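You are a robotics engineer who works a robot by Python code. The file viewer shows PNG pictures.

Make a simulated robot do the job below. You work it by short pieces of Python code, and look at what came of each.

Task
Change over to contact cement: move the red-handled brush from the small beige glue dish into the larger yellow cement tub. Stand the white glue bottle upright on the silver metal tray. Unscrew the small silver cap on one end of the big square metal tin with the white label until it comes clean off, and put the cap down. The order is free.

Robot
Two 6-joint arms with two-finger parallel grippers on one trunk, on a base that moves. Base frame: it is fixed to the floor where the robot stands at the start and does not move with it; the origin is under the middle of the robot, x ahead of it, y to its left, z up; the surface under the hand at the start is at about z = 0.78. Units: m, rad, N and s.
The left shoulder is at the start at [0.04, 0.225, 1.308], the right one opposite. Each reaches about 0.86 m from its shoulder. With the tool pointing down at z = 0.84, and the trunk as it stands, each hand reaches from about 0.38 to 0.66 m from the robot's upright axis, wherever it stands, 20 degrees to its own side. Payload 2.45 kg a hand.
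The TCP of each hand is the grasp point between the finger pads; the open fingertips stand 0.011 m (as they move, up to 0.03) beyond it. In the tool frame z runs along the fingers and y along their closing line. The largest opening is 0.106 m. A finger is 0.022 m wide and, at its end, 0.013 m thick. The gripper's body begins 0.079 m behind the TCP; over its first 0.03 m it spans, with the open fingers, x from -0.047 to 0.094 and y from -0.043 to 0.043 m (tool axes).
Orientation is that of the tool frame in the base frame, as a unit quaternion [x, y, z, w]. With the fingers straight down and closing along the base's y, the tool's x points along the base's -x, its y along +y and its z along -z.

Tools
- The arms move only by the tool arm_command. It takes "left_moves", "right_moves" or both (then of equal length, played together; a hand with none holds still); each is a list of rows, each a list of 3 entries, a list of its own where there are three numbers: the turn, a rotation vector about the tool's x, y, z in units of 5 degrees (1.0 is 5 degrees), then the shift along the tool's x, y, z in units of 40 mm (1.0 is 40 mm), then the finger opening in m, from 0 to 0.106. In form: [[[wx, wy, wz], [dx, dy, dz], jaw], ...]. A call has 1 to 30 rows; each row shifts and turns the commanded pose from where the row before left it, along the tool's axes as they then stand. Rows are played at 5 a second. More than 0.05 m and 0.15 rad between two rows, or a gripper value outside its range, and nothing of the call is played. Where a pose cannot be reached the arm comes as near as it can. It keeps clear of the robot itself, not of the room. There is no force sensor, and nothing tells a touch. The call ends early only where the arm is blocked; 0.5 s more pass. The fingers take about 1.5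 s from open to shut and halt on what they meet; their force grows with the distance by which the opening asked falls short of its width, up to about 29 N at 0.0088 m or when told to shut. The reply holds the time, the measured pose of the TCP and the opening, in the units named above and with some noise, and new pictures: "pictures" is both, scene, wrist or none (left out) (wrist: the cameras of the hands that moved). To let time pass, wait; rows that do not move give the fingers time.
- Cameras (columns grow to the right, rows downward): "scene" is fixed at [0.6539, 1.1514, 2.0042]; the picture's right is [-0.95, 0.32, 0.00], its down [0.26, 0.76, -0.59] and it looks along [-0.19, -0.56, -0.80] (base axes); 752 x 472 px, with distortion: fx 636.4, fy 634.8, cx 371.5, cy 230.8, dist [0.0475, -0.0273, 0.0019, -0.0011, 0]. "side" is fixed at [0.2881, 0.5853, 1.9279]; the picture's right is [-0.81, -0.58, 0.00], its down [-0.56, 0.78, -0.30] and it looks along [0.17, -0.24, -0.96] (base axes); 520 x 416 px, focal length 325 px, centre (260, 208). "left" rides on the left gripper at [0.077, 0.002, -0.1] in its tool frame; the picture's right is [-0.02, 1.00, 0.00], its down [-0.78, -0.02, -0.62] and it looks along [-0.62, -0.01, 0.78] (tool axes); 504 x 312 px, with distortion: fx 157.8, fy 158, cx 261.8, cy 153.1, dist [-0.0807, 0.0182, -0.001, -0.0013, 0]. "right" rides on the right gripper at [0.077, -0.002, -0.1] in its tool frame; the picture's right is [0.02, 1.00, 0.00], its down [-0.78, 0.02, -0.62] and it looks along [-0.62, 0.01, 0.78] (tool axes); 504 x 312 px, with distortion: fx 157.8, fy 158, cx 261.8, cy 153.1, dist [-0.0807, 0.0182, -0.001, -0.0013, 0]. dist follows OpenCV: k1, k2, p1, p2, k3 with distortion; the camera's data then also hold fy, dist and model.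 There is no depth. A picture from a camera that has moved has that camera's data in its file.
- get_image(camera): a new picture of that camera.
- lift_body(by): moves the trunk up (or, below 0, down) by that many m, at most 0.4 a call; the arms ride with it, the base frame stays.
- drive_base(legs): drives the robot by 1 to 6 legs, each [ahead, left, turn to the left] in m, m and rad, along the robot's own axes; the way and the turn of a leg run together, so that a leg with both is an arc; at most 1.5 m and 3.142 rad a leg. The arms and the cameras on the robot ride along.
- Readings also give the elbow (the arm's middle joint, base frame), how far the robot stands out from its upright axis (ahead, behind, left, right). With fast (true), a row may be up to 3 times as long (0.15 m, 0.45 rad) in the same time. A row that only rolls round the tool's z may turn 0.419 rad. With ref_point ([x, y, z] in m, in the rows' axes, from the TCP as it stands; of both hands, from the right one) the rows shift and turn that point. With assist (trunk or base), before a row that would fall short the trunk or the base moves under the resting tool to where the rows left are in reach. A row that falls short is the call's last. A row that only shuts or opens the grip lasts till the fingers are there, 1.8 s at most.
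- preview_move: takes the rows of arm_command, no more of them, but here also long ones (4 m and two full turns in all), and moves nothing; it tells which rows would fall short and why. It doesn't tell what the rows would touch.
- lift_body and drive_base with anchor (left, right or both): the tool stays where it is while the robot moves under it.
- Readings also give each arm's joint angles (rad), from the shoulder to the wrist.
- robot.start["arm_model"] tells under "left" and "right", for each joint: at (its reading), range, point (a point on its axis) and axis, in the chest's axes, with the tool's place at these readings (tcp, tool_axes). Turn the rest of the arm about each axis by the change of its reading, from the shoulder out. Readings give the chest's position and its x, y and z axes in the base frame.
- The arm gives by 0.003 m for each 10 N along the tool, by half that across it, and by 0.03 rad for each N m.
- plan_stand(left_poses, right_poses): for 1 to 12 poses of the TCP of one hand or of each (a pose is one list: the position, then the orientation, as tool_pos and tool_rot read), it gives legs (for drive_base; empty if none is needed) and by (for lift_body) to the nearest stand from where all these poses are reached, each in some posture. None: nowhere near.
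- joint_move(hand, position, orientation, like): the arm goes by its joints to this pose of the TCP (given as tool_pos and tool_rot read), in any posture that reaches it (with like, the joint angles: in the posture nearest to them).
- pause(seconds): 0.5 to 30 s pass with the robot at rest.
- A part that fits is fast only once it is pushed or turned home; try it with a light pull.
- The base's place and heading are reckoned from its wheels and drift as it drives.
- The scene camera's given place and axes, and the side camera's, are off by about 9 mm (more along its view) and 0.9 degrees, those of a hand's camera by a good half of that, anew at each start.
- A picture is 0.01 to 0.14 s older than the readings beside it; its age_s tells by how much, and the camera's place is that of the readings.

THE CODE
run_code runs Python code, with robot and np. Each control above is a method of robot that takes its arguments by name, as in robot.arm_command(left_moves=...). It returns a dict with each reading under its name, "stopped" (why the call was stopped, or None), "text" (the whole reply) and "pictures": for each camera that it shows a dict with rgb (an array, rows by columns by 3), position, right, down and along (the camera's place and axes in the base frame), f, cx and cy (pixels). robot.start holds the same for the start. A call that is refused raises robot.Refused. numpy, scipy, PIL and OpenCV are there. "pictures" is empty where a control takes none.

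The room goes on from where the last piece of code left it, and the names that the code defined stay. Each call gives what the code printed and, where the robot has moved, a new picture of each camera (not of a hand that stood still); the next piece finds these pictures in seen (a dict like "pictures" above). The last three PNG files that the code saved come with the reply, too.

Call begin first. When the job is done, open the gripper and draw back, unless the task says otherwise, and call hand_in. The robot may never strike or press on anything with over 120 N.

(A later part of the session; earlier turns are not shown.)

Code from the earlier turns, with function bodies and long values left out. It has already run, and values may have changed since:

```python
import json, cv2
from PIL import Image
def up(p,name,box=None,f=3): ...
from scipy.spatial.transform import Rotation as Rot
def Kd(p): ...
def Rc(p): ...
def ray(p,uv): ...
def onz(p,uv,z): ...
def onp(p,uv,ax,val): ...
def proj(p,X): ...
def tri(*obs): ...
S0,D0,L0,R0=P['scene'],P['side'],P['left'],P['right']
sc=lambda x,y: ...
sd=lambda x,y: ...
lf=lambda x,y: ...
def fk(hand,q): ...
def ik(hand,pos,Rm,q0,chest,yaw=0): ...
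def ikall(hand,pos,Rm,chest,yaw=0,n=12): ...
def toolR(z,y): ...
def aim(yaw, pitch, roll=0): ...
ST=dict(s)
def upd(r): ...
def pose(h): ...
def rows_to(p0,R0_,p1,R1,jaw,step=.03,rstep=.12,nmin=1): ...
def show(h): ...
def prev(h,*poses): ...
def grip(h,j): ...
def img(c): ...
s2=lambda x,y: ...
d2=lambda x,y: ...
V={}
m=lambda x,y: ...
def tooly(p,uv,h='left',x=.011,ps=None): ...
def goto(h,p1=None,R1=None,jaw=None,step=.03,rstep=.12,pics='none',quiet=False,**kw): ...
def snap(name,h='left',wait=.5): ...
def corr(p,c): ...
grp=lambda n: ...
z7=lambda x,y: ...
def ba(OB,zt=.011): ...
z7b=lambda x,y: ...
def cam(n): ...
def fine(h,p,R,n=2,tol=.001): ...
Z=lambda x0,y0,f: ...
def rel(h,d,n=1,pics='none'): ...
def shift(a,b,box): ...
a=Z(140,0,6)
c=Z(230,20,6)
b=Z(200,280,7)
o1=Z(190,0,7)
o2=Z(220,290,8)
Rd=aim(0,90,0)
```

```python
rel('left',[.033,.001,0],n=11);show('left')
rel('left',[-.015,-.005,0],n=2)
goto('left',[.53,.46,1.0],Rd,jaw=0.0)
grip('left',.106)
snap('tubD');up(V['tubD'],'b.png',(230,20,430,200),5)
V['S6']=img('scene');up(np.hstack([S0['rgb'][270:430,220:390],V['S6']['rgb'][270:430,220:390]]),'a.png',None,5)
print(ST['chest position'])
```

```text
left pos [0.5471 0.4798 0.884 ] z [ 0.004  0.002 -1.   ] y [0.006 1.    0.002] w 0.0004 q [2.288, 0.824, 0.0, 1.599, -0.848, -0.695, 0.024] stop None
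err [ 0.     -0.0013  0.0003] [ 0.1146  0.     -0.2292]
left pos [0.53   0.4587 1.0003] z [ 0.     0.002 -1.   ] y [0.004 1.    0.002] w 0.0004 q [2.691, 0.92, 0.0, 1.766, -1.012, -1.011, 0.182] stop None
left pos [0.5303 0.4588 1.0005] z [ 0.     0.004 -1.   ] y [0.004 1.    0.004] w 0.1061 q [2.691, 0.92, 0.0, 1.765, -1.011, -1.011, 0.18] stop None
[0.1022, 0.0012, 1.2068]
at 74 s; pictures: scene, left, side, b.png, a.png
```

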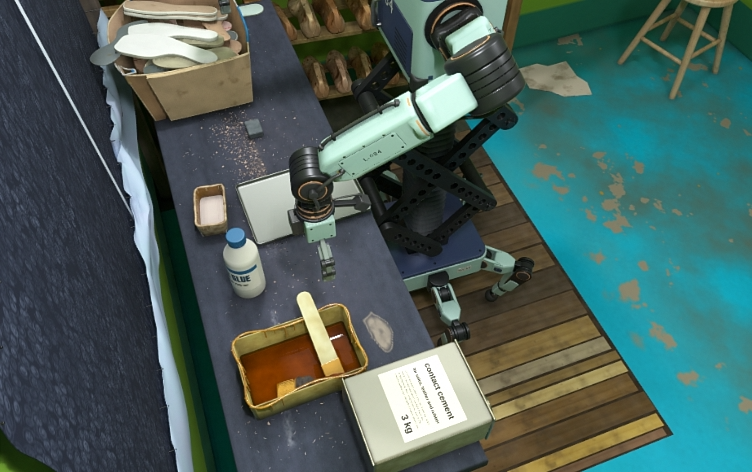

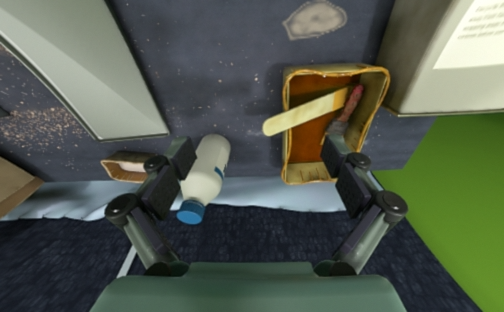

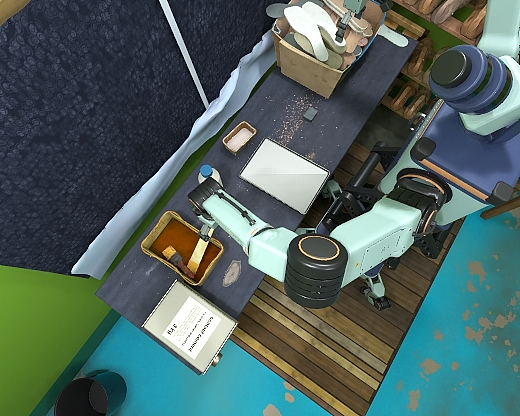

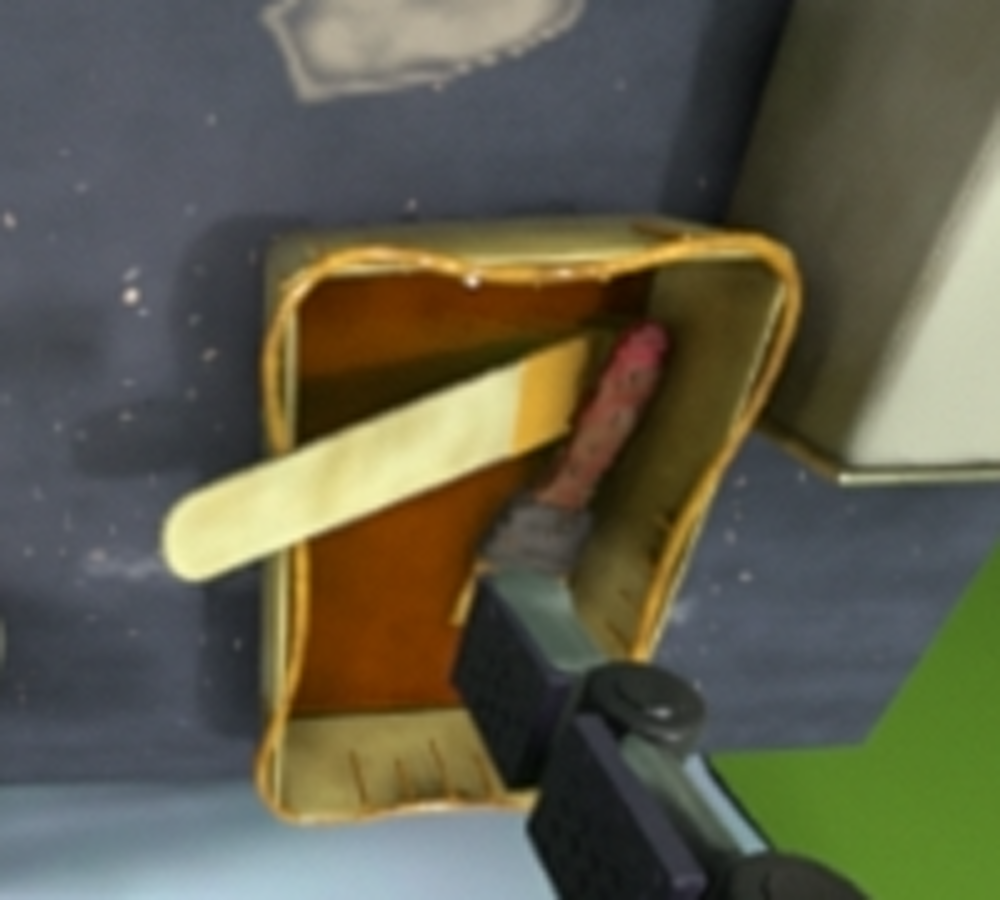

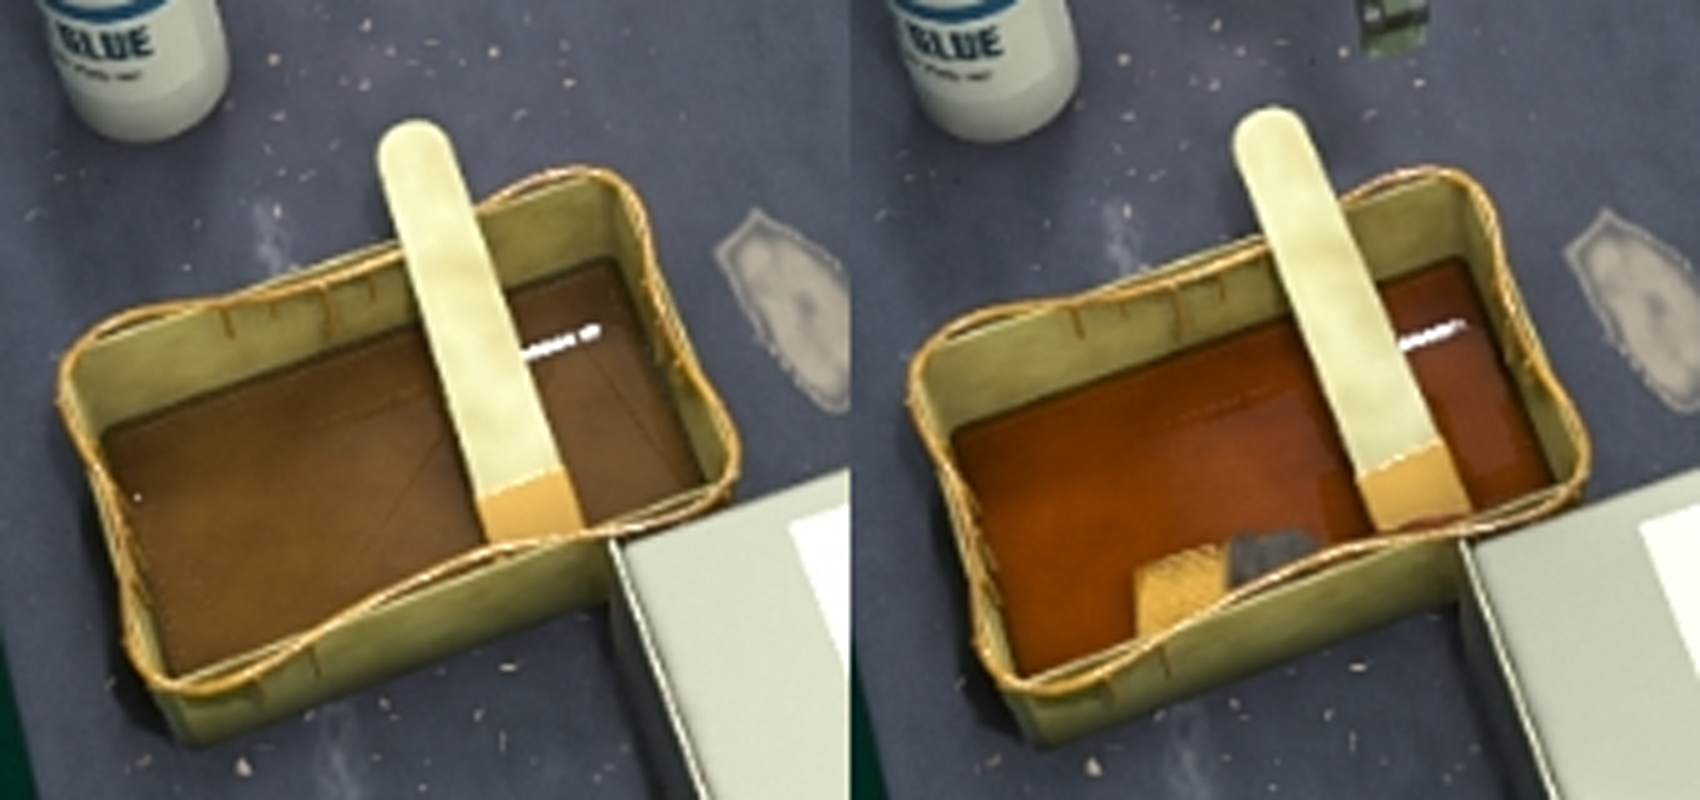

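```python
ch=np.array(ST['chest position']);q=ST['left_joint angles']
for pit in(30,40):
  for nm,p,yw in(('pre',[.57,.345,.95],0),('grasp',[.672,.347,.88],0),('tray',[.53,.15,.885],-15),('back',[.44,.17,.95],-15)):
    print(pit,nm,ikall('left',p,aim(yw,pit),ch,n=6))
prev('left',([.55,.36,1.0],aim(0,55)),([.575,.347,.96],aim(0,40)),([.672,.347,.88],aim(0,40)),([.66,.33,.93],aim(0,40)),([.53,.155,.93],aim(-15,40)),([.53,.155,.885],aim(-15,40)),([.45,.175,.96],aim(-15,40)))
```

```text
30 pre [array([ 2.4136,  1.1813,  0.    ,  2.3368, -0.2505,  0.8603, -1.0086])]
30 grasp [array([ 1.9886,  0.4952,  0.    ,  1.8915, -0.3587,  0.9225, -0.189 ]), array([ 1.9888,  0.4947,  0.    ,  1.8919,  2.7834, -0.9228,  2.9525])]
30 tray [array([ 1.9287, -0.228 ,  0.    ,  2.3651, -0.0812,  1.4963,  0.051 ])]
30 back []
40 pre [array([ 2.5159,  1.1169,  0.    ,  2.3217,  0.0984,  0.7216, -1.1898])]
40 grasp [array([ 2.0729,  0.4867,  0.    ,  1.8782, -0.281 ,  0.6575, -0.2336]), array([ 2.073 ,  0.4862,  0.    ,  1.8785,  2.861 , -0.6577,  2.908 ])]
40 tray [array([ 2.0678, -0.2854,  0.    ,  2.382 , -0.1   ,  1.2111,  0.1327])]
40 back []
left hand would fall short: row 4, 5, 6, 7, 8, 9, 10, 11, 12, 13 (row 4: joint 4 at its end (1 is at the shoulder); short by 0.005 m and 0.017 rad; the last pose is in reach with the trunk moved by 0.1 m; with assist the robot looks for a place from which the rows are in reach)
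at 74 s; pictures: scene, side
```

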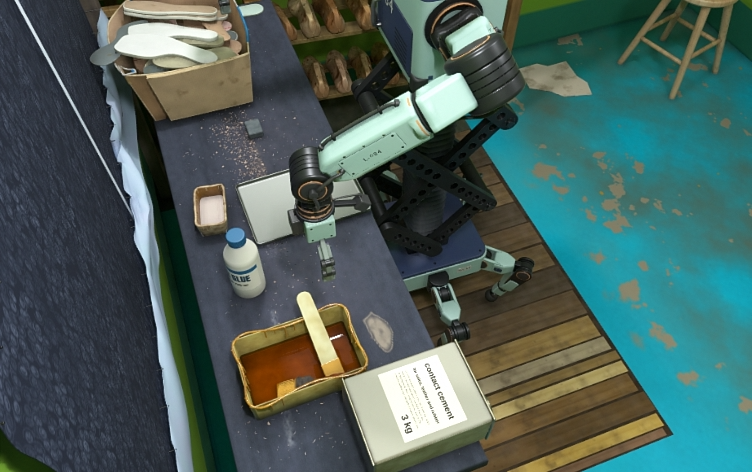

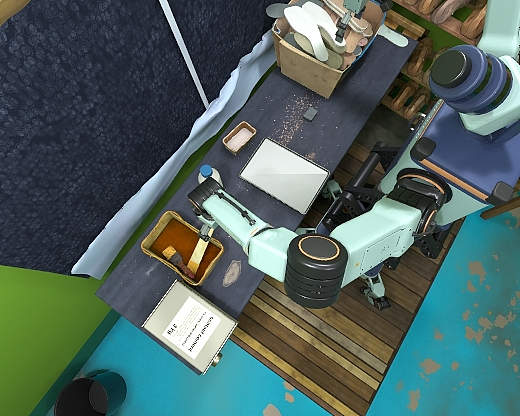

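```python
upd(robot.lift_body(by=.07))
upd(robot.drive_base(legs=[[-.10,0,0]]));print(ST['robot x, y, heading'],ST['chest position']);show('left')
prev('left',([.53,.37,1.02],aim(0,55)),([.575,.347,.96],aim(0,40)),([.672,.347,.88],aim(0,40)),([.66,.33,.93],aim(0,40)),([.52,.155,.93],aim(-15,40)),([.52,.155,.885],aim(-15,40)),([.44,.175,.955],aim(-15,40)))
```

```text
[-0.0013, 0.0036, 0.0] [0.0003, 0.0001, 1.2775]
left pos [0.4297 0.4597 1.0689] z [ 0.     0.002 -1.   ] y [0.008 1.    0.002] w 0.1061 q [2.69, 0.922, 0.0, 1.766, -1.012, -1.007, 0.18] stop None
left hand would fall short: row 4, 5, 6, 7, 8, 9, 10, 11, 12, 13 (row 4: joint 4 at its end (1 is at the shoulder); short by 0.061 m and 0.209 rad; another posture of the arm reaches the last pose; with assist the robot looks for a place from which the rows are in reach)
at 78 s; pictures: scene, right, left, side
```

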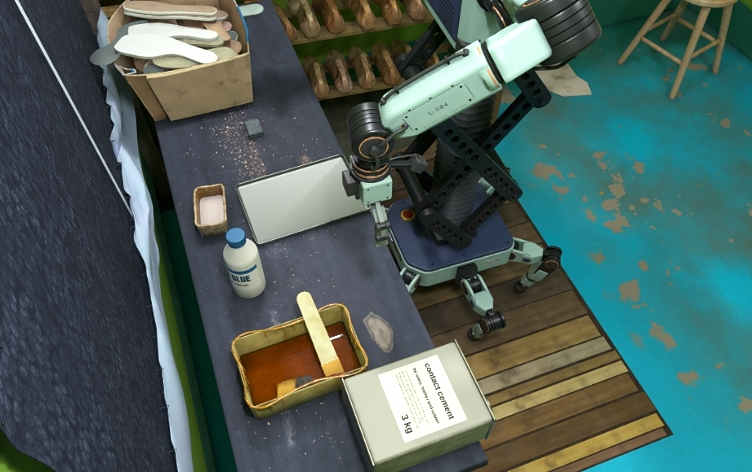

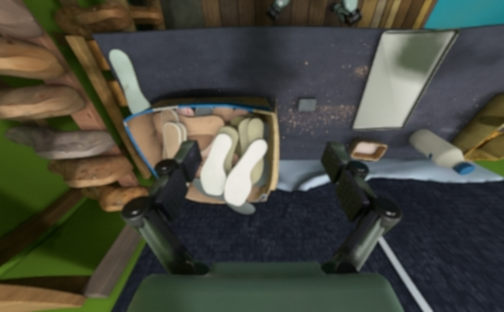

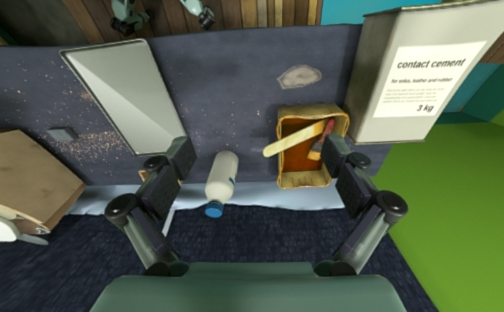

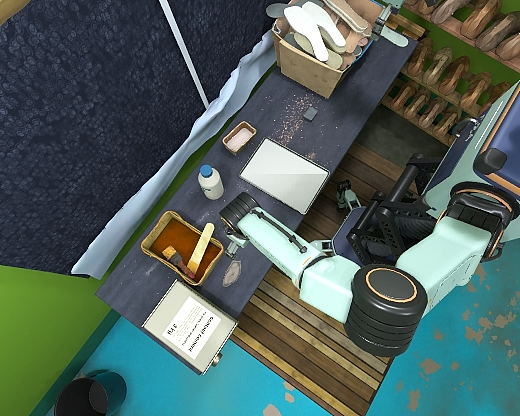

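```python
ch=np.array(ST['chest position'])
for nm,p,yw in(('hi',[.53,.35,1.04],0),('pre',[.575,.347,.96],0),('grasp',[.672,.347,.88],0),('tray',[.52,.155,.885],-15),('back',[.44,.175,.955],-15)):
    print(nm,ikall('left',p,aim(yw,35),ch,n=6))
def jm(h,p,R,like=None):
    kw={} if like is None else dict(like=[float(v) for v in like])
    r=upd(robot.joint_move(hand=h,position=[float(v) for v in p],orientation=Rot.from_matrix(R).as_quat().tolist(),**kw));show(h);return r
q,e=ik('left',[.53,.35,1.04],aim(0,35),[2.4,.6,0,2.2,0,.6,-.5],ch);print(q,e)
q0=np.array(ST['left_joint angles'])
for t in np.linspace(0,1,6): print(fk('left',q0+(q-q0)*t)[0]+ch)
jm('left',[.53,.35,1.04],aim(0,35),q)
prev('left',([.575,.347,.95],aim(0,35)),([.672,.347,.88],aim(0,35)),([.66,.33,.93],aim(0,35)),([.52,.155,.93],aim(-15,35)),([.52,.155,.885],aim(-15,35)),([.44,.175,.945],aim(-15,35)))
```

```text
hi [array([ 2.4159,  0.796 ,  0.    ,  2.1607, -0.1316,  0.6748, -0.6897])]
pre [array([ 2.0612,  0.4989,  0.    ,  1.8895, -0.3185,  0.7638, -0.2185]), array([ 2.0613,  0.4983,  0.    ,  1.8899,  2.8236, -0.764 ,  2.9231])]
grasp [array([ 1.6942,  0.2846,  0.    ,  1.3133, -0.3824,  0.593 ,  0.1284])]
tray [array([ 1.811 , -0.1017,  0.    ,  1.9497, -0.1653,  1.1021,  0.0011])]
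back [array([ 1.9996, -0.0321,  0.    ,  2.3509, -0.2051,  1.3063, -0.0697])]
[ 2.4159  0.796   0.      2.1607 -0.1316  0.6748 -0.6897] 1.7292619501987136e-10
[0.4281 0.4589 1.0696]
[0.4636 0.3935 1.0501]
[0.4946 0.3455 1.0442]
[0.5193 0.3222 1.0442]
[0.5331 0.3251 1.0435]
[0.53 0.35 1.04]
left pos [0.5293 0.3494 1.0407] z [ 0.8194 -0.0018 -0.5732] y [ 0.0009  1.     -0.0018] w 0.1061 q [2.419, 0.799, 0.0, 2.164, -0.127, 0.675, -0.696] stop None
every row is in reach
at 82 s; pictures: scene, left, side
```

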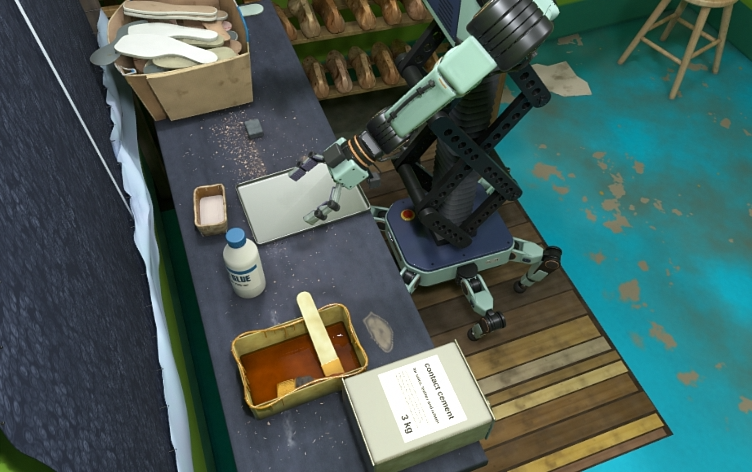

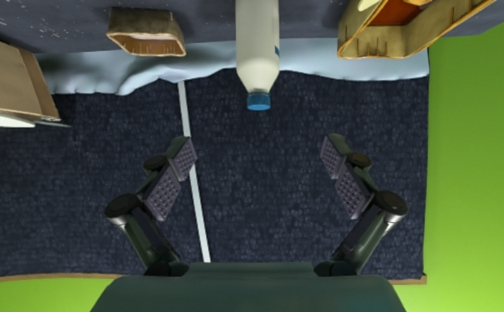

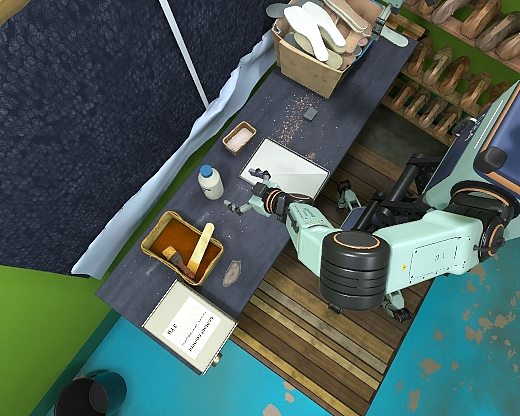

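```python
Rb=aim(0,35)
goto('left',[.585,.347,.94],Rb,step=.02)
p=snap('boB');im=cv2.resize(p['rgb'],None,fx=3,fy=3,interpolation=cv2.INTER_CUBIC)
def circ(c,r,ax=2,n=40):
    t=np.linspace(0,2*np.pi,n);u=np.eye(3)[[i for i in range(3) if i!=ax]]
    return np.array(c)+r*(np.outer(np.cos(t),u[0])+np.outer(np.sin(t),u[1]))
def draw(im,cm,pts,f,o=(0,0),col=(255,0,0)):
    uv=(proj(cm,pts)-o+.5)*f-.5
    cv2.polylines(im,[np.round(uv).astype(np.int32)],False,col,1)
for z,r_ in((.785,.037),(.85,.037),(.915,.037),(.974,.02)): draw(im,cam('boB'),circ([.6743,.3468,z],r_),3)
Image.fromarray(im).save('a.png')
```

```text
err [0.0002 0.0004 0.0004] [-0.1016 -0.0261 -0.0529]
left pos [0.5852 0.3474 0.9404] z [ 0.8194 -0.0018 -0.5732] y [ 0.0009  1.     -0.0018] w 0.1061 q [1.986, 0.459, 0.0, 1.813, -0.335, 0.77, -0.154] stop None
at 85 s; pictures: scene, left, side, a.png
```

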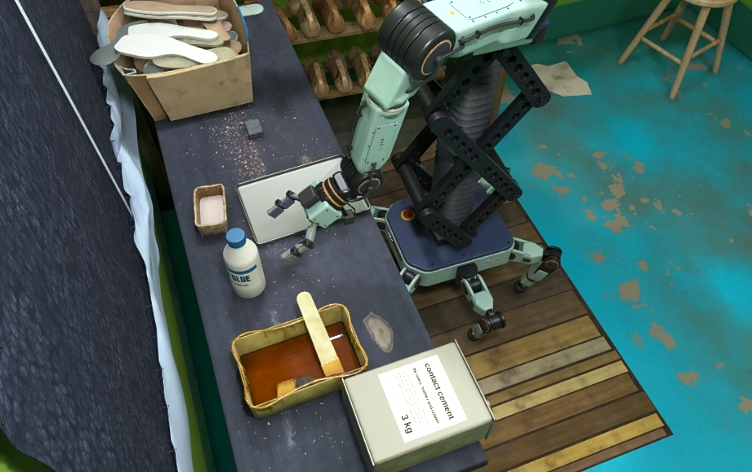

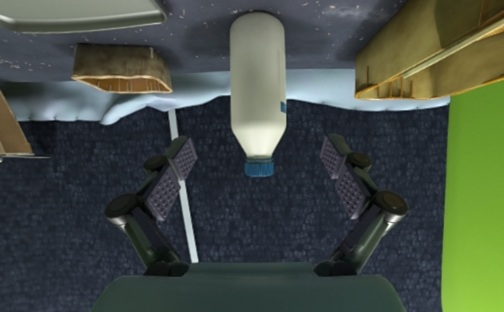

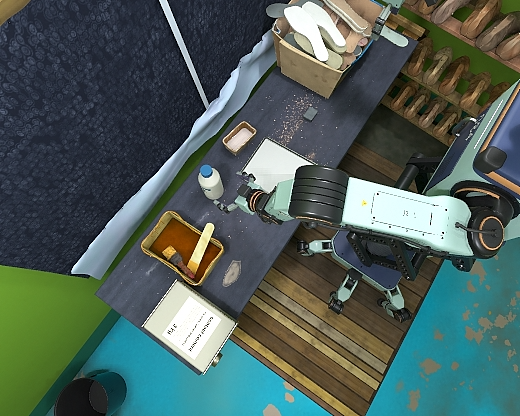

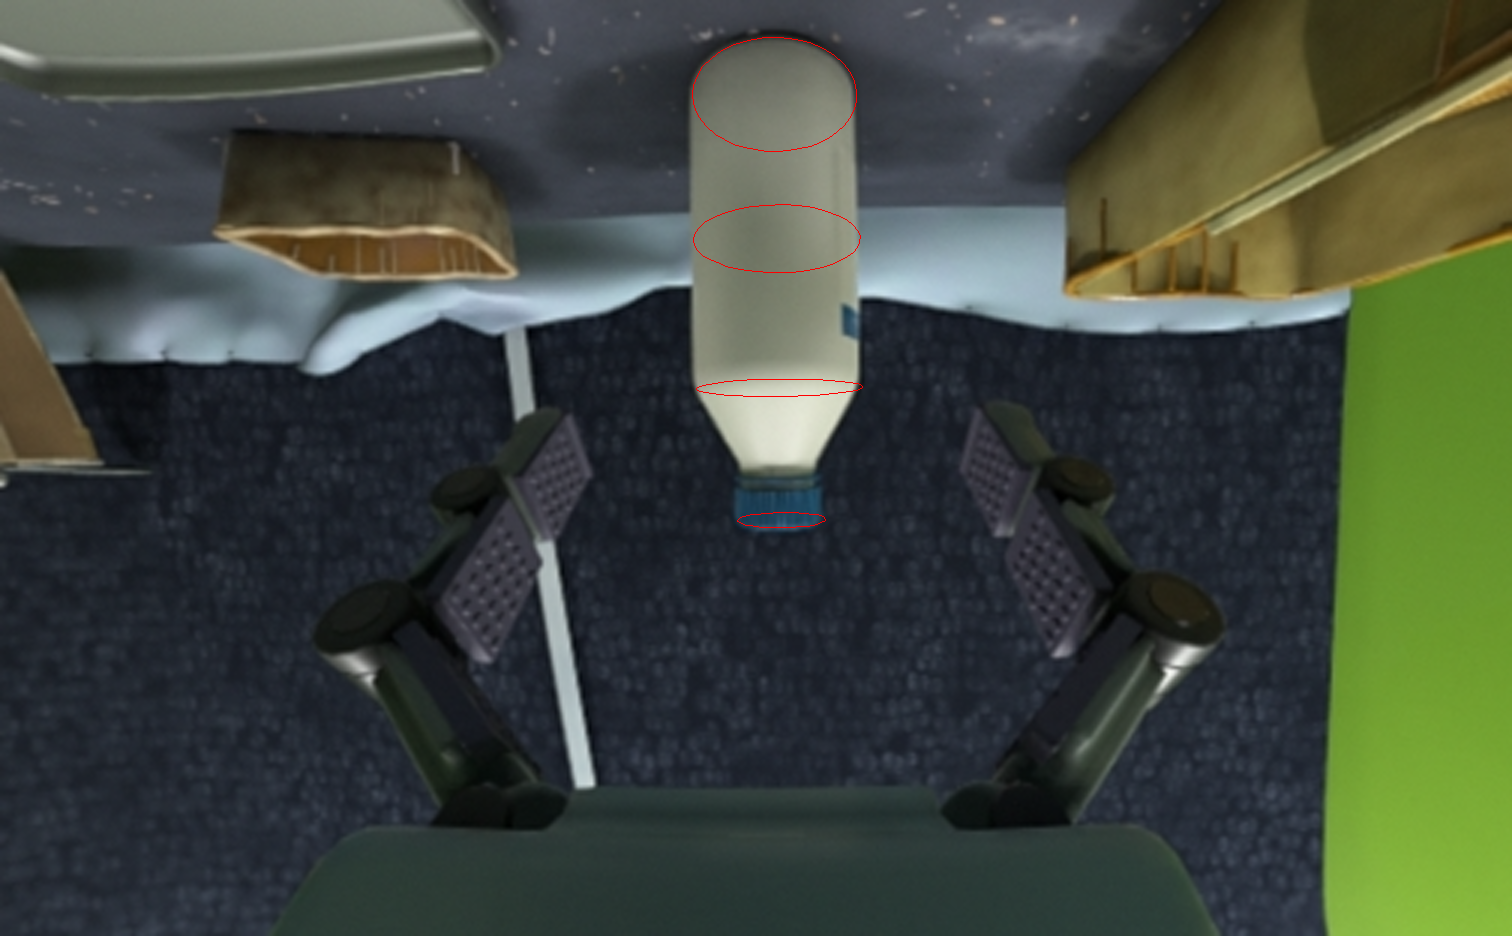

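```python
goto('left',[.675,.3462,.878],Rb,step=.012)
snap('boC');show('left')
upd(robot.arm_command(left_moves=[[[0,0,0],[0,0,0],j] for j in(.095,.085,.078,.074)],pictures='none'))
grip('left',.055)
snap('boD');up(np.vstack([V[k]['rgb'][0:280,100:420] for k in('boC','boD')]),'a.png',None,2.5)
V['S7']=img('scene');up(V['S7'],'b.png',(180,190,340,330),6)
```

```text
err [ 0.0002  0.0018 -0.0011] [ 0.3578 -0.0261  0.0571]
left pos [0.6752 0.348  0.8769] z [ 0.8194  0.0044 -0.5732] y [-0.001   1.      0.0062] w 0.1061 q [1.681, 0.281, 0.0, 1.29, -0.377, 0.585, 0.127] stop None
left pos [0.6755 0.3481 0.8768] z [ 0.8194  0.0044 -0.5732] y [-0.001   1.      0.0062] w 0.1061 q [1.681, 0.281, 0.0, 1.29, -0.377, 0.585, 0.127] stop None
left pos [0.6754 0.348  0.8771] z [ 0.822   0.0044 -0.5695] y [-0.001   1.      0.0062] w 0.0698 q [1.681, 0.281, 0.0, 1.29, -0.375, 0.586, 0.126] stop None
at 91 s; pictures: scene, left, side, a.png, b.png
```

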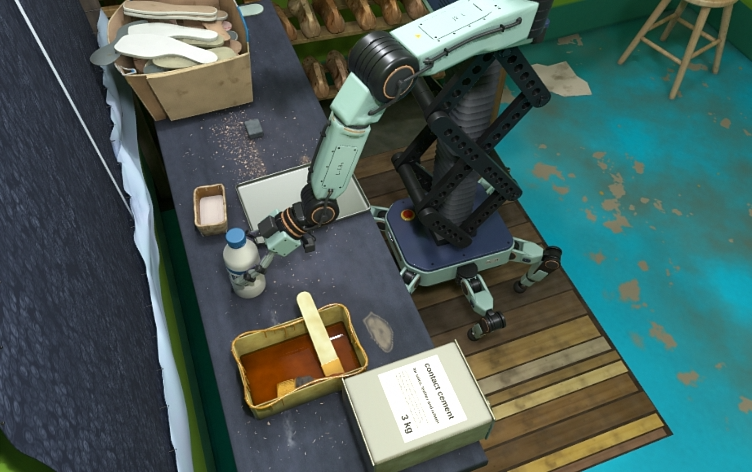

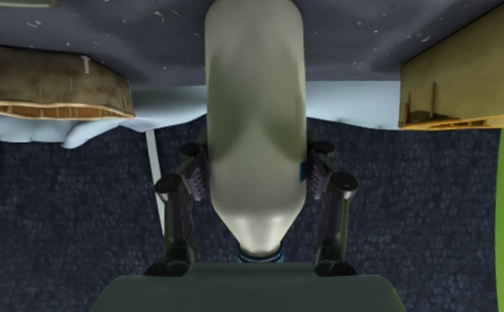

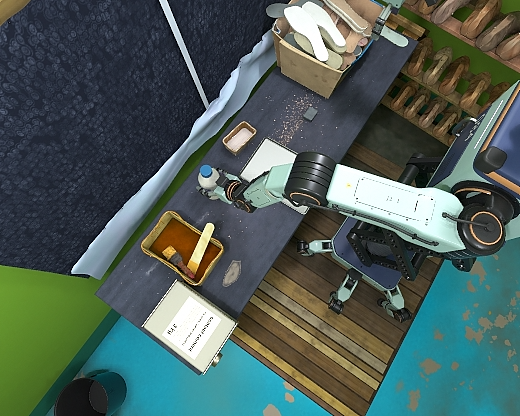

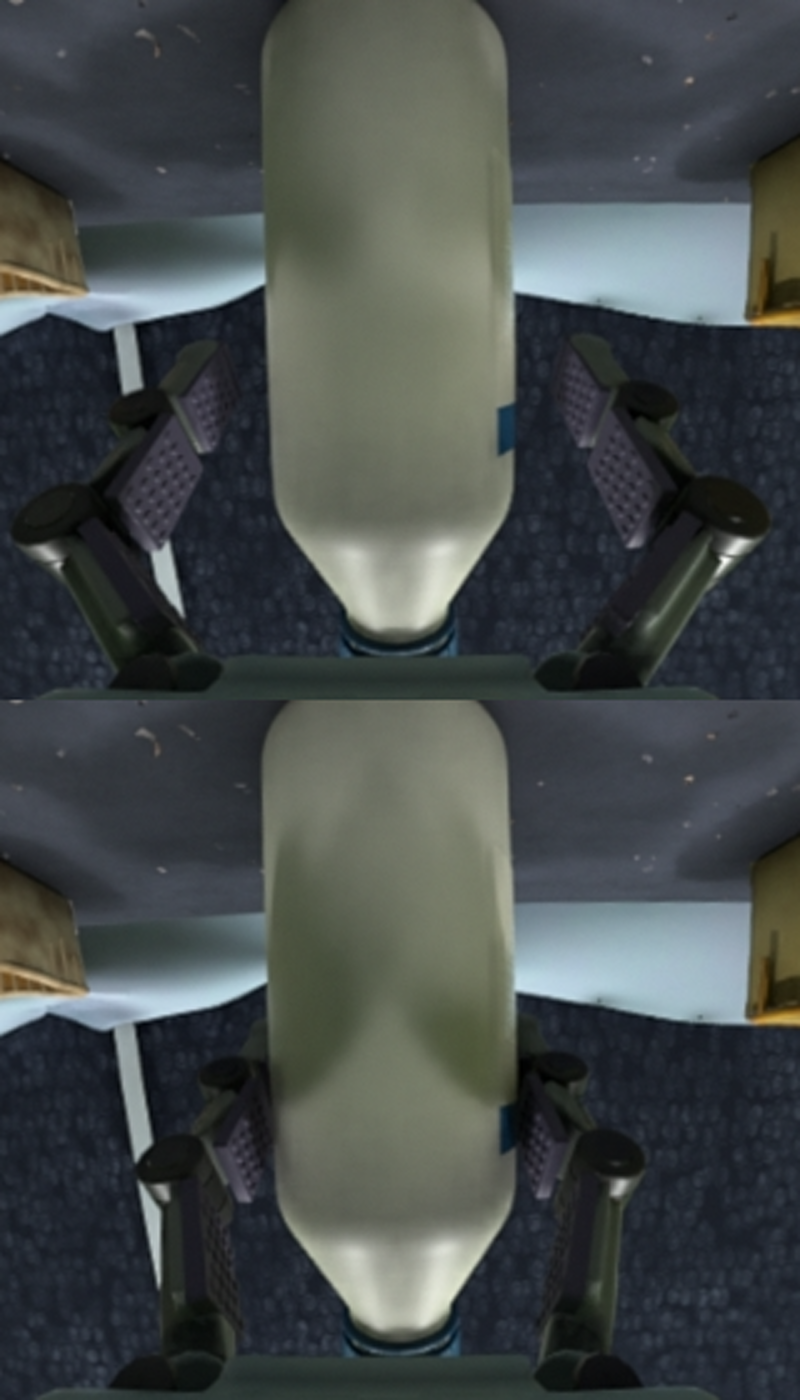

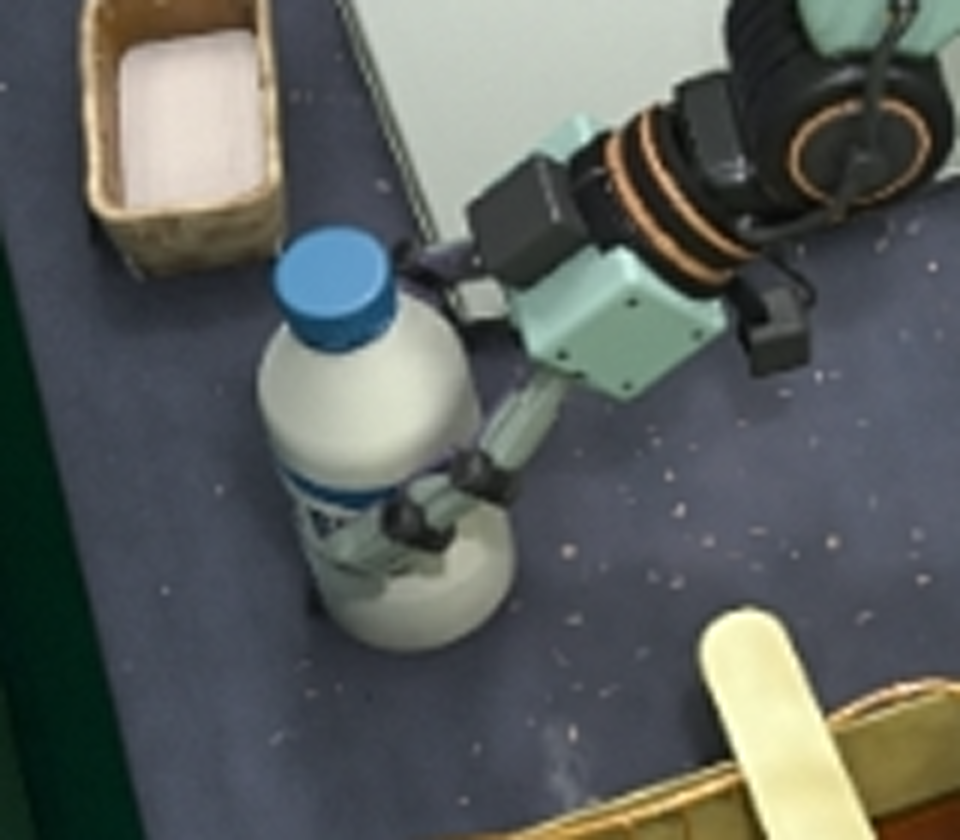

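```python
goto('left',[.672,.347,.925],Rb,step=.008)
snap('boE')
print('slip',shift(V['boD'],V['boE'],(215,150,310,262)))
goto('left',[.58,.29,.93],aim(-5,35),step=.015)
goto('left',[.51,.145,.925],aim(-15,35),step=.015)
snap('boF');print('slip',shift(V['boD'],V['boF'],(215,150,310,262)))
V['S8']=img('scene');up(V['S8'],'b.png',(220,110,400,270),6)
```

```text
err [ 0.0001 -0.0001  0.0013] [-0.1546  0.0755  0.0487]
left pos [0.6721 0.3469 0.9263] z [ 0.8184 -0.0009 -0.5747] y [-0.0009  1.     -0.0027] w 0.0698 q [1.836, 0.312, 0.0, 1.436, -0.372, 0.565, 0.08] stop None
slip [-0.0153  0.0092]
err [ 0.0005  0.0009 -0.0013] [-0.134  -0.228   0.0235]
left pos [0.5805 0.2909 0.9287] z [ 0.8183 -0.0724 -0.5702] y [ 0.0868  0.9962 -0.002 ] w 0.0698 q [1.944, 0.305, 0.0, 1.852, -0.312, 0.855, -0.096] stop None
err [ 0.001  -0.0002  0.002 ] [0.1018 0.0993 0.1472]
left pos [0.511  0.1448 0.927 ] z [ 0.7908 -0.209  -0.5753] y [0.2563 0.9666 0.0013] w 0.0698 q [1.948, -0.182, 0.0, 2.08, -0.124, 1.103, 0.058] stop None
slip [ 0.5271 -0.0961]
at 99 s; pictures: scene, left, side, b.png
```

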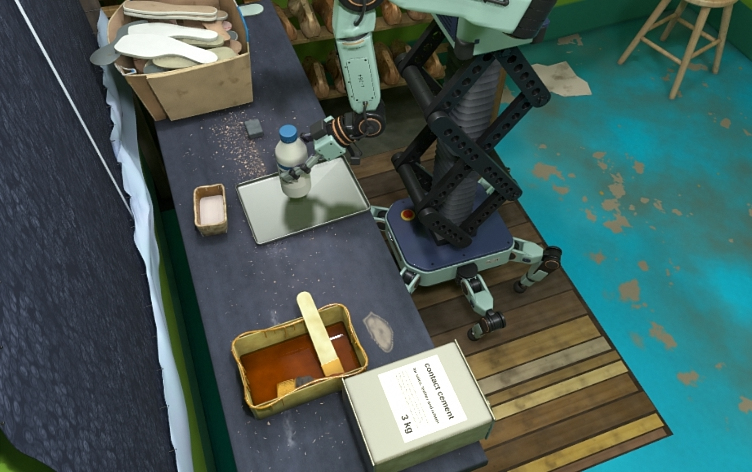

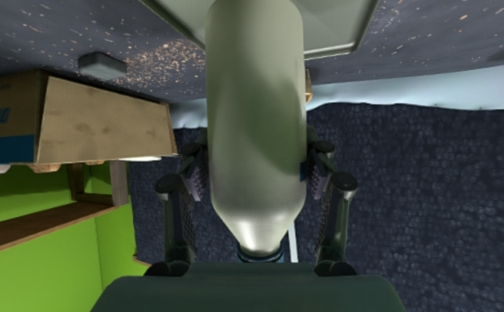

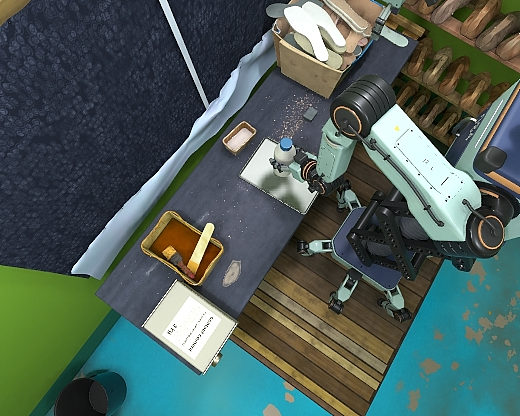

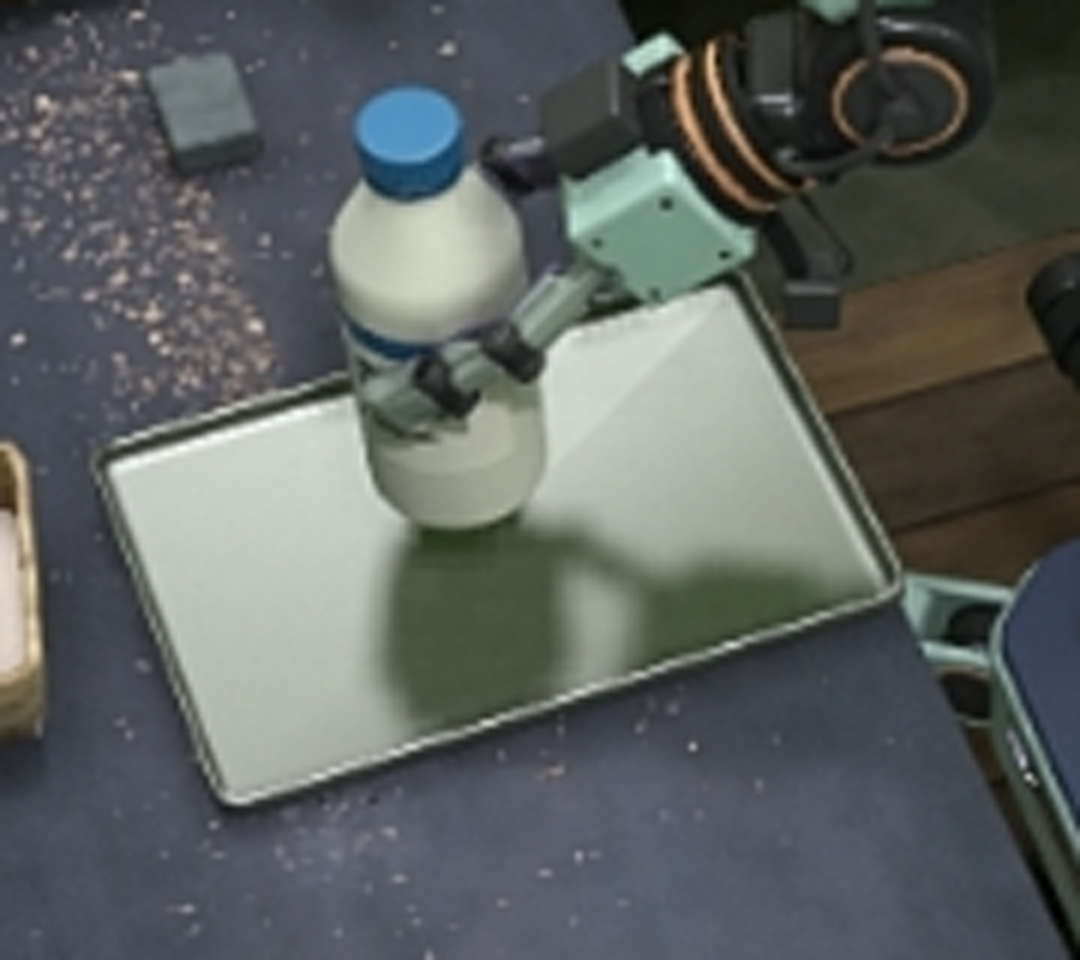

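```python
goto('left',[.51,.145,.887],aim(-15,35),step=.008)
p0=snap('boG');print(p0['tp'])
for i in range(4):
    rel('left',[0,0,-.002]);p=snap('boH');sh=shift(p0,p,(215,150,310,262));print(p['tp'],p['tR'][:,2],sh,ST['left_gripper_width'])
    if sh is None or abs(sh[1])>.4 or p['tp'][2]<.8805: break
V['S8']=img('scene');up(V['S8'],'b.png',(220,110,400,270),6)
```

```text
err [-0.0013 -0.0001 -0.0012] [0.1018 0.0993 0.1472]
left pos [0.5087 0.1449 0.8858] z [ 0.7908 -0.209  -0.5753] y [0.2563 0.9666 0.0013] w 0.0698 q [1.815, -0.155, 0.0, 1.984, -0.12, 1.134, 0.019] stop None
[0.5087 0.145  0.8856]
[0.5089 0.145  0.8847] [ 0.7908 -0.209  -0.5753] [-0.0009 -0.0036] 0.0698
[0.5093 0.1432 0.8817] [ 0.7908 -0.209  -0.5753] [-0.0268  0.0078] 0.0698
[0.5085 0.1454 0.8811] [ 0.7937 -0.2076 -0.5719] [0.1635 0.0013] 0.0698
[0.5085 0.1452 0.881 ] [ 0.7926 -0.2066 -0.5736] [0.36   0.0081] 0.0698
at 106 s; pictures: scene, left, side, b.png
```

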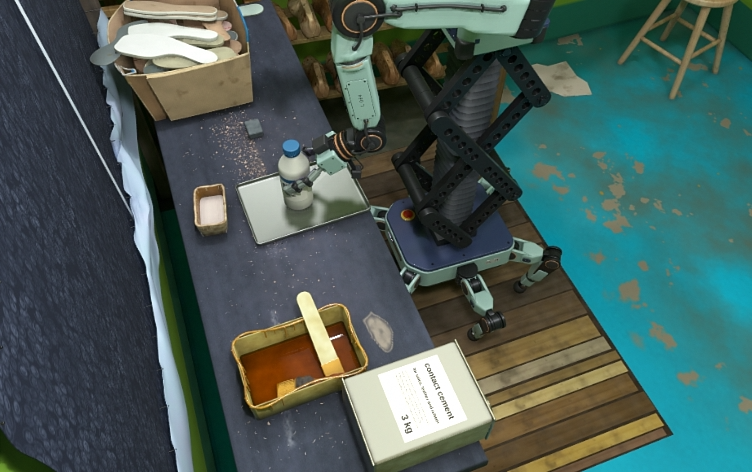

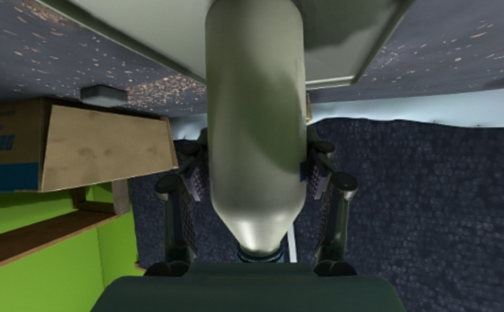

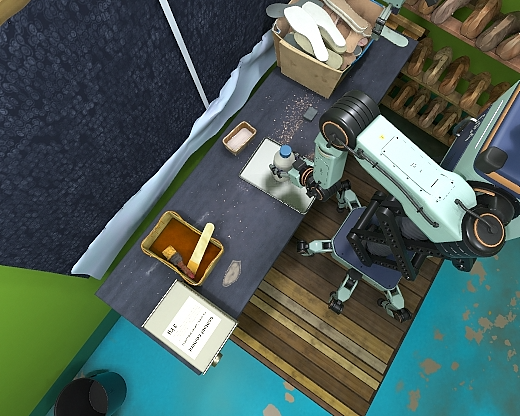

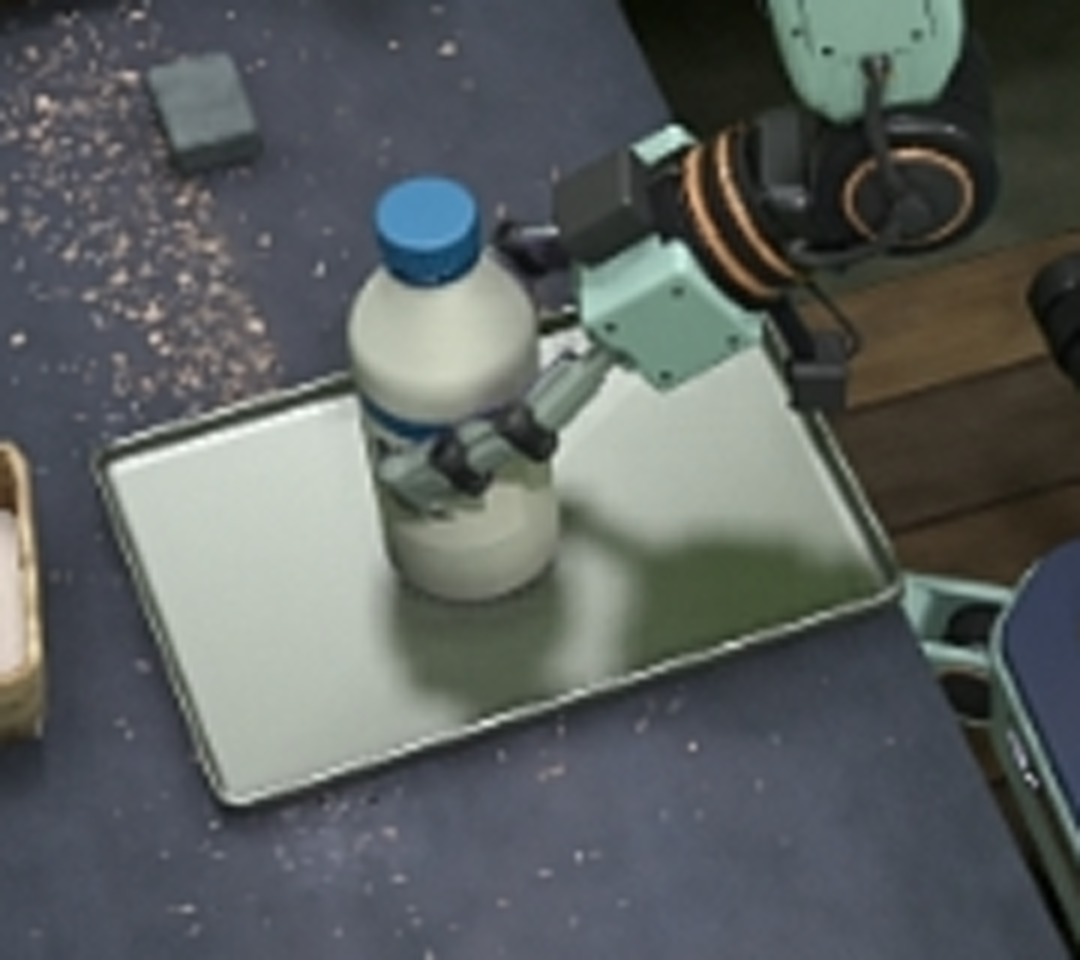

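```python
upd(robot.arm_command(left_moves=[[[0,0,0],[0,0,0],j] for j in(.064,.068,.072,.076,.082,.09,.1)],pictures='none'))
grip('left',.106)
prev('left',([.44,.165,.935],aim(-15,35)),([.42,.26,1.0],aim(-10,35)))
goto('left',[.44,.165,.935],aim(-15,35),step=.015)
snap('boI')
```

```text
left pos [0.5091 0.1438 0.8777] z [ 0.7899 -0.2124 -0.5753] y [0.2606 0.9654 0.0013] w 0.1058 q [1.789, -0.145, 0.0, 1.962, -0.129, 1.134, 0.01] stop None
every row is in reach
err [ 0.0011  0.0013 -0.0015] [ 0.1059  0.0987 -0.1068]
left pos [0.4411 0.1663 0.9335] z [ 0.7899 -0.2124 -0.5753] y [0.2606 0.9654 0.0013] w 0.1058 q [1.93, -0.086, 0.0, 2.299, -0.173, 1.328, -0.04] stop None
at 112 s; pictures: scene, left, side
```

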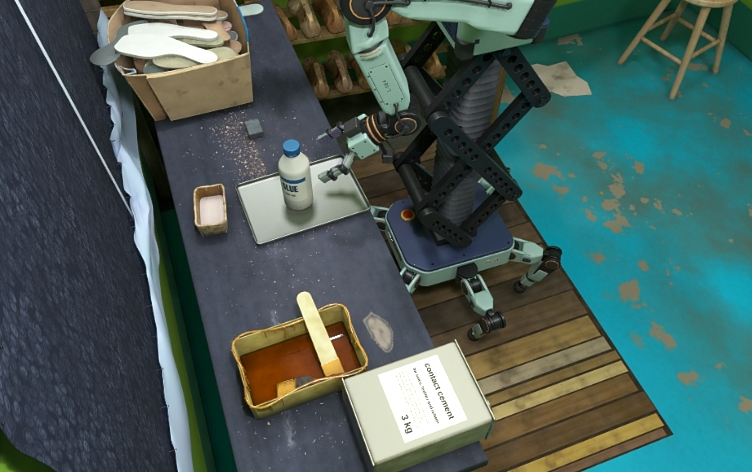

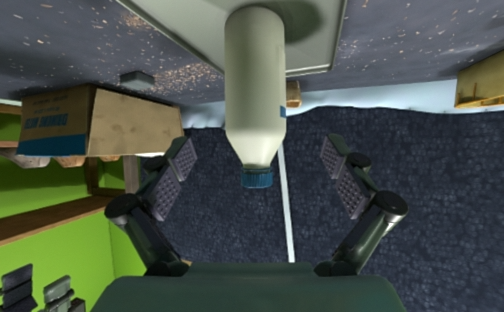

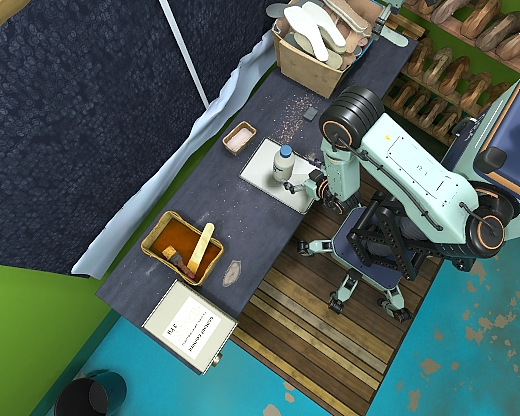

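```python
for bx,by,cz in((-.3,.64,1.18),(-.3,.66,1.13),(-.27,.64,1.18),(-.33,.64,1.13)):
    ch=np.array([bx,by,cz]);print(ch)
    for x in(.19,.29):
        print('  L',ikall('left',[x,.785,.835],aim(0,0,0),ch,n=5))
    for yw,pt in((40,50),(30,60),(50,40)):
        print('  R',yw,pt,ikall('right',[.385,.68,.91],aim(yw,pt,0),ch,n=5))
```

```text
[-0.3   0.64  1.18]
  L [array([ 1.5431, -0.3185,  0.    ,  1.8886,  0.3371,  1.8999,  0.1037])]
  L [array([ 1.5732, -0.2362,  0.    ,  1.6138,  0.2364,  1.6103,  0.0101])]
  R 40 50 [array([ 1.9573, -0.3648,  0.    ,  1.1112, -1.936 ,  0.3567,  1.767 ])]
  R 30 60 []
  R 50 40 [array([ 1.9148, -0.2894,  0.    ,  1.1444, -1.4716,  0.517 ,  1.1206])]
[-0.3   0.66  1.13]
  L []
  L [array([ 1.7337, -0.342 ,  0.    ,  1.7518,  0.3373,  1.5789,  0.0605])]
  R 40 50 [array([ 2.0866, -0.3384,  0.    ,  1.1965, -1.9768,  0.4179,  1.8044])]
  R 30 60 [array([ 2.062 , -0.3851,  0.    ,  1.0495, -2.6215,  0.5076,  2.6113])]
  R 50 40 [array([ 2.0451, -0.2604,  0.    ,  1.2344, -1.5491,  0.5584,  1.1948])]
[-0.27  0.64  1.18]
  L [array([ 1.5157, -0.3461,  0.    ,  1.9528,  0.3788,  1.9839,  0.1386])]
  L [array([ 1.574 , -0.2589,  0.    ,  1.7066,  0.261 ,  1.699 ,  0.035 ])]
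  R 40 50 []
  R 30 60 []
  R 50 40 [array([ 1.994 , -0.3243,  0.    ,  1.3203, -1.2674,  0.548 ,  0.9311])]
[-0.33  0.64  1.13]
  L [array([ 1.723 , -0.3556,  0.    ,  1.9729,  0.3608,  1.796 ,  0.1403])]
  L [array([ 1.7218, -0.2489,  0.    ,  1.668 ,  0.2464,  1.5143,  0.024 ])]
  R 40 50 [array([ 1.9655, -0.3351,  0.    ,  0.9468, -2.282 ,  0.4616,  2.1168])]
  R 30 60 [array([ 1.9012, -0.3727,  0.    ,  0.7345, -2.8267,  0.6438,  2.7993])]
  R 50 40 [array([ 1.9386, -0.2682,  0.    ,  1.0029, -1.7681,  0.5412,  1.4452])]
at 112 s; pictures: none, as the robot has not moved
```

```python
for bx,by,hd,cz in((-.22,.44,25,1.16),(-.25,.47,20,1.16),(-.25,.42,25,1.13),(-.22,.40,30,1.16)):
    ch=np.array([bx,by,cz]);print(ch,hd);h=np.radians(hd)
    for x in(.19,.29):
        print('  L',ikall('left',[x,.785,.835],aim(0,0,0),ch,h,n=5))
    for yw,pt in((50,50),(60,60),(60,35),(40,75)):
        print('  R',yw,pt,ikall('right',[.39,.685,.91],aim(yw,pt,0),ch,h,n=5))
```

```text
[-0.22  0.44  1.16] 25
  L [array([ 1.6258,  0.0235,  0.    ,  1.8653, -0.4714,  1.7846, -0.1091])]
  L [array([ 1.6256, -0.1019,  0.    ,  1.5718, -0.335 ,  1.5224,  0.0228])]
  R 50 50 [array([ 2.1567, -0.3458,  0.    ,  1.4762, -1.3244,  0.2442,  1.3294])]
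  R 60 60 [array([ 2.1128, -0.294 ,  0.    ,  1.2985, -2.2899,  0.4132,  2.0958])]
  R 60 35 [array([ 2.097 , -0.2487,  0.    ,  1.5712, -0.7651,  0.5866,  0.5468])]
  R 40 75 [array([ 2.0179, -0.343 ,  0.    ,  1.0033,  0.1911, -0.7371, -0.0563])]
[-0.25  0.47  1.16] 20
  L [array([ 1.6242, -0.0201,  0.    ,  1.8747, -0.3389,  1.8081, -0.0815])]
  L [array([ 1.6255, -0.1112,  0.    ,  1.571 , -0.2383,  1.5198,  0.0187])]
  R 50 50 [array([ 2.0947, -0.3308,  0.    ,  1.3399, -1.6547,  0.2762,  1.5839])]
  R 60 60 [array([ 2.035 , -0.2891,  0.    ,  1.133 , -2.4097,  0.5007,  2.1511])]
  R 60 35 [array([ 2.0402, -0.2376,  0.    ,  1.4292, -0.9745,  0.5621,  0.694 ])]
  R 40 75 [array([ 1.9138, -0.3398,  0.    ,  0.7948,  0.155 , -0.8431, -0.1012])]
[-0.25  0.42  1.13] 25
  L [array([ 1.7276,  0.0436,  0.    ,  1.8518, -0.4824,  1.6782, -0.0636])]
  L [array([ 1.6953, -0.0833,  0.    ,  1.5284, -0.358 ,  1.4185,  0.0678])]
  R 50 50 [array([ 2.1331, -0.3156,  0.    ,  1.3021, -1.962 ,  0.2535,  1.9539])]
  R 60 60 [array([ 2.0626, -0.2688,  0.    ,  1.0831, -2.5406,  0.5367,  2.3448])]
  R 60 35 [array([ 2.0978, -0.2338,  0.    ,  1.4249, -0.9694,  0.4919,  0.7671])]
  R 40 75 [array([ 1.8968, -0.3098,  0.    ,  0.6669,  0.1053, -0.9552, -0.0041])]
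[-0.22  0.4   1.16] 30
  L [array([ 1.6358,  0.0401,  0.    ,  1.7514, -0.5667,  1.6674, -0.0643])]
  L [array([ 1.6029, -0.0959,  0.    ,  1.4353, -0.433 ,  1.42  ,  0.0728])]
  R 50 50 [array([ 2.1363, -0.3062,  0.    ,  1.4416, -1.3786,  0.1839,  1.4131])]
  R 60 60 [array([ 2.092 , -0.2536,  0.    ,  1.2634, -2.408 ,  0.3922,  2.2456])]
  R 60 35 [array([ 2.0863, -0.2175,  0.    ,  1.5505, -0.6891,  0.5413,  0.5091])]
  R 40 75 [array([ 1.9811, -0.298 ,  0.    ,  0.9395,  0.1262, -0.7677,  0.0359])]
at 112 s; pictures: none, as the robot has not moved
```

```python
r=upd(robot.drive_base(legs=[[-.24,0,0],[0,.45,0],[0,0,float(np.radians(27))]]));print(r['text'])
```

```text
time_s: 125.5
left_tool_pos: [0.0777, 0.7914, 0.9325]
left_tool_rot: [-0.091, 0.883, 0.046, 0.459]
left_gripper_width: 0.1058
left_joint angles: [1.927, -0.084, 0.0, 2.297, -0.175, 1.332, -0.04]
left_elbow: [-0.0143, 0.7815, 1.361]
right_tool_pos: [0.2941, 0.4094, 1.1703]
right_tool_rot: [-0.232, 0.973, 0.0, 0.0]
right_gripper_width: 0.106
right_joint angles: [2.733, 0.171, 0.0, 1.833, -0.201, -0.906, 0.056]
right_elbow: [0.0613, 0.282, 1.5588]
trunk travel left (down, up): [-0.39, 0.116]
robot x, y, heading: [-0.2364, 0.4465, 0.469]
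stands out: [0.508, 0.354, 0.387, 0.39]
chest position: [-0.2397, 0.4426, 1.2772]
chest axes: [[0.8924, 0.4513, -0.0005], [-0.4513, 0.8924, 0.0009], [0.0008, -0.0005, 1.0]]
at 126 s; pictures: scene, right, left, side
```

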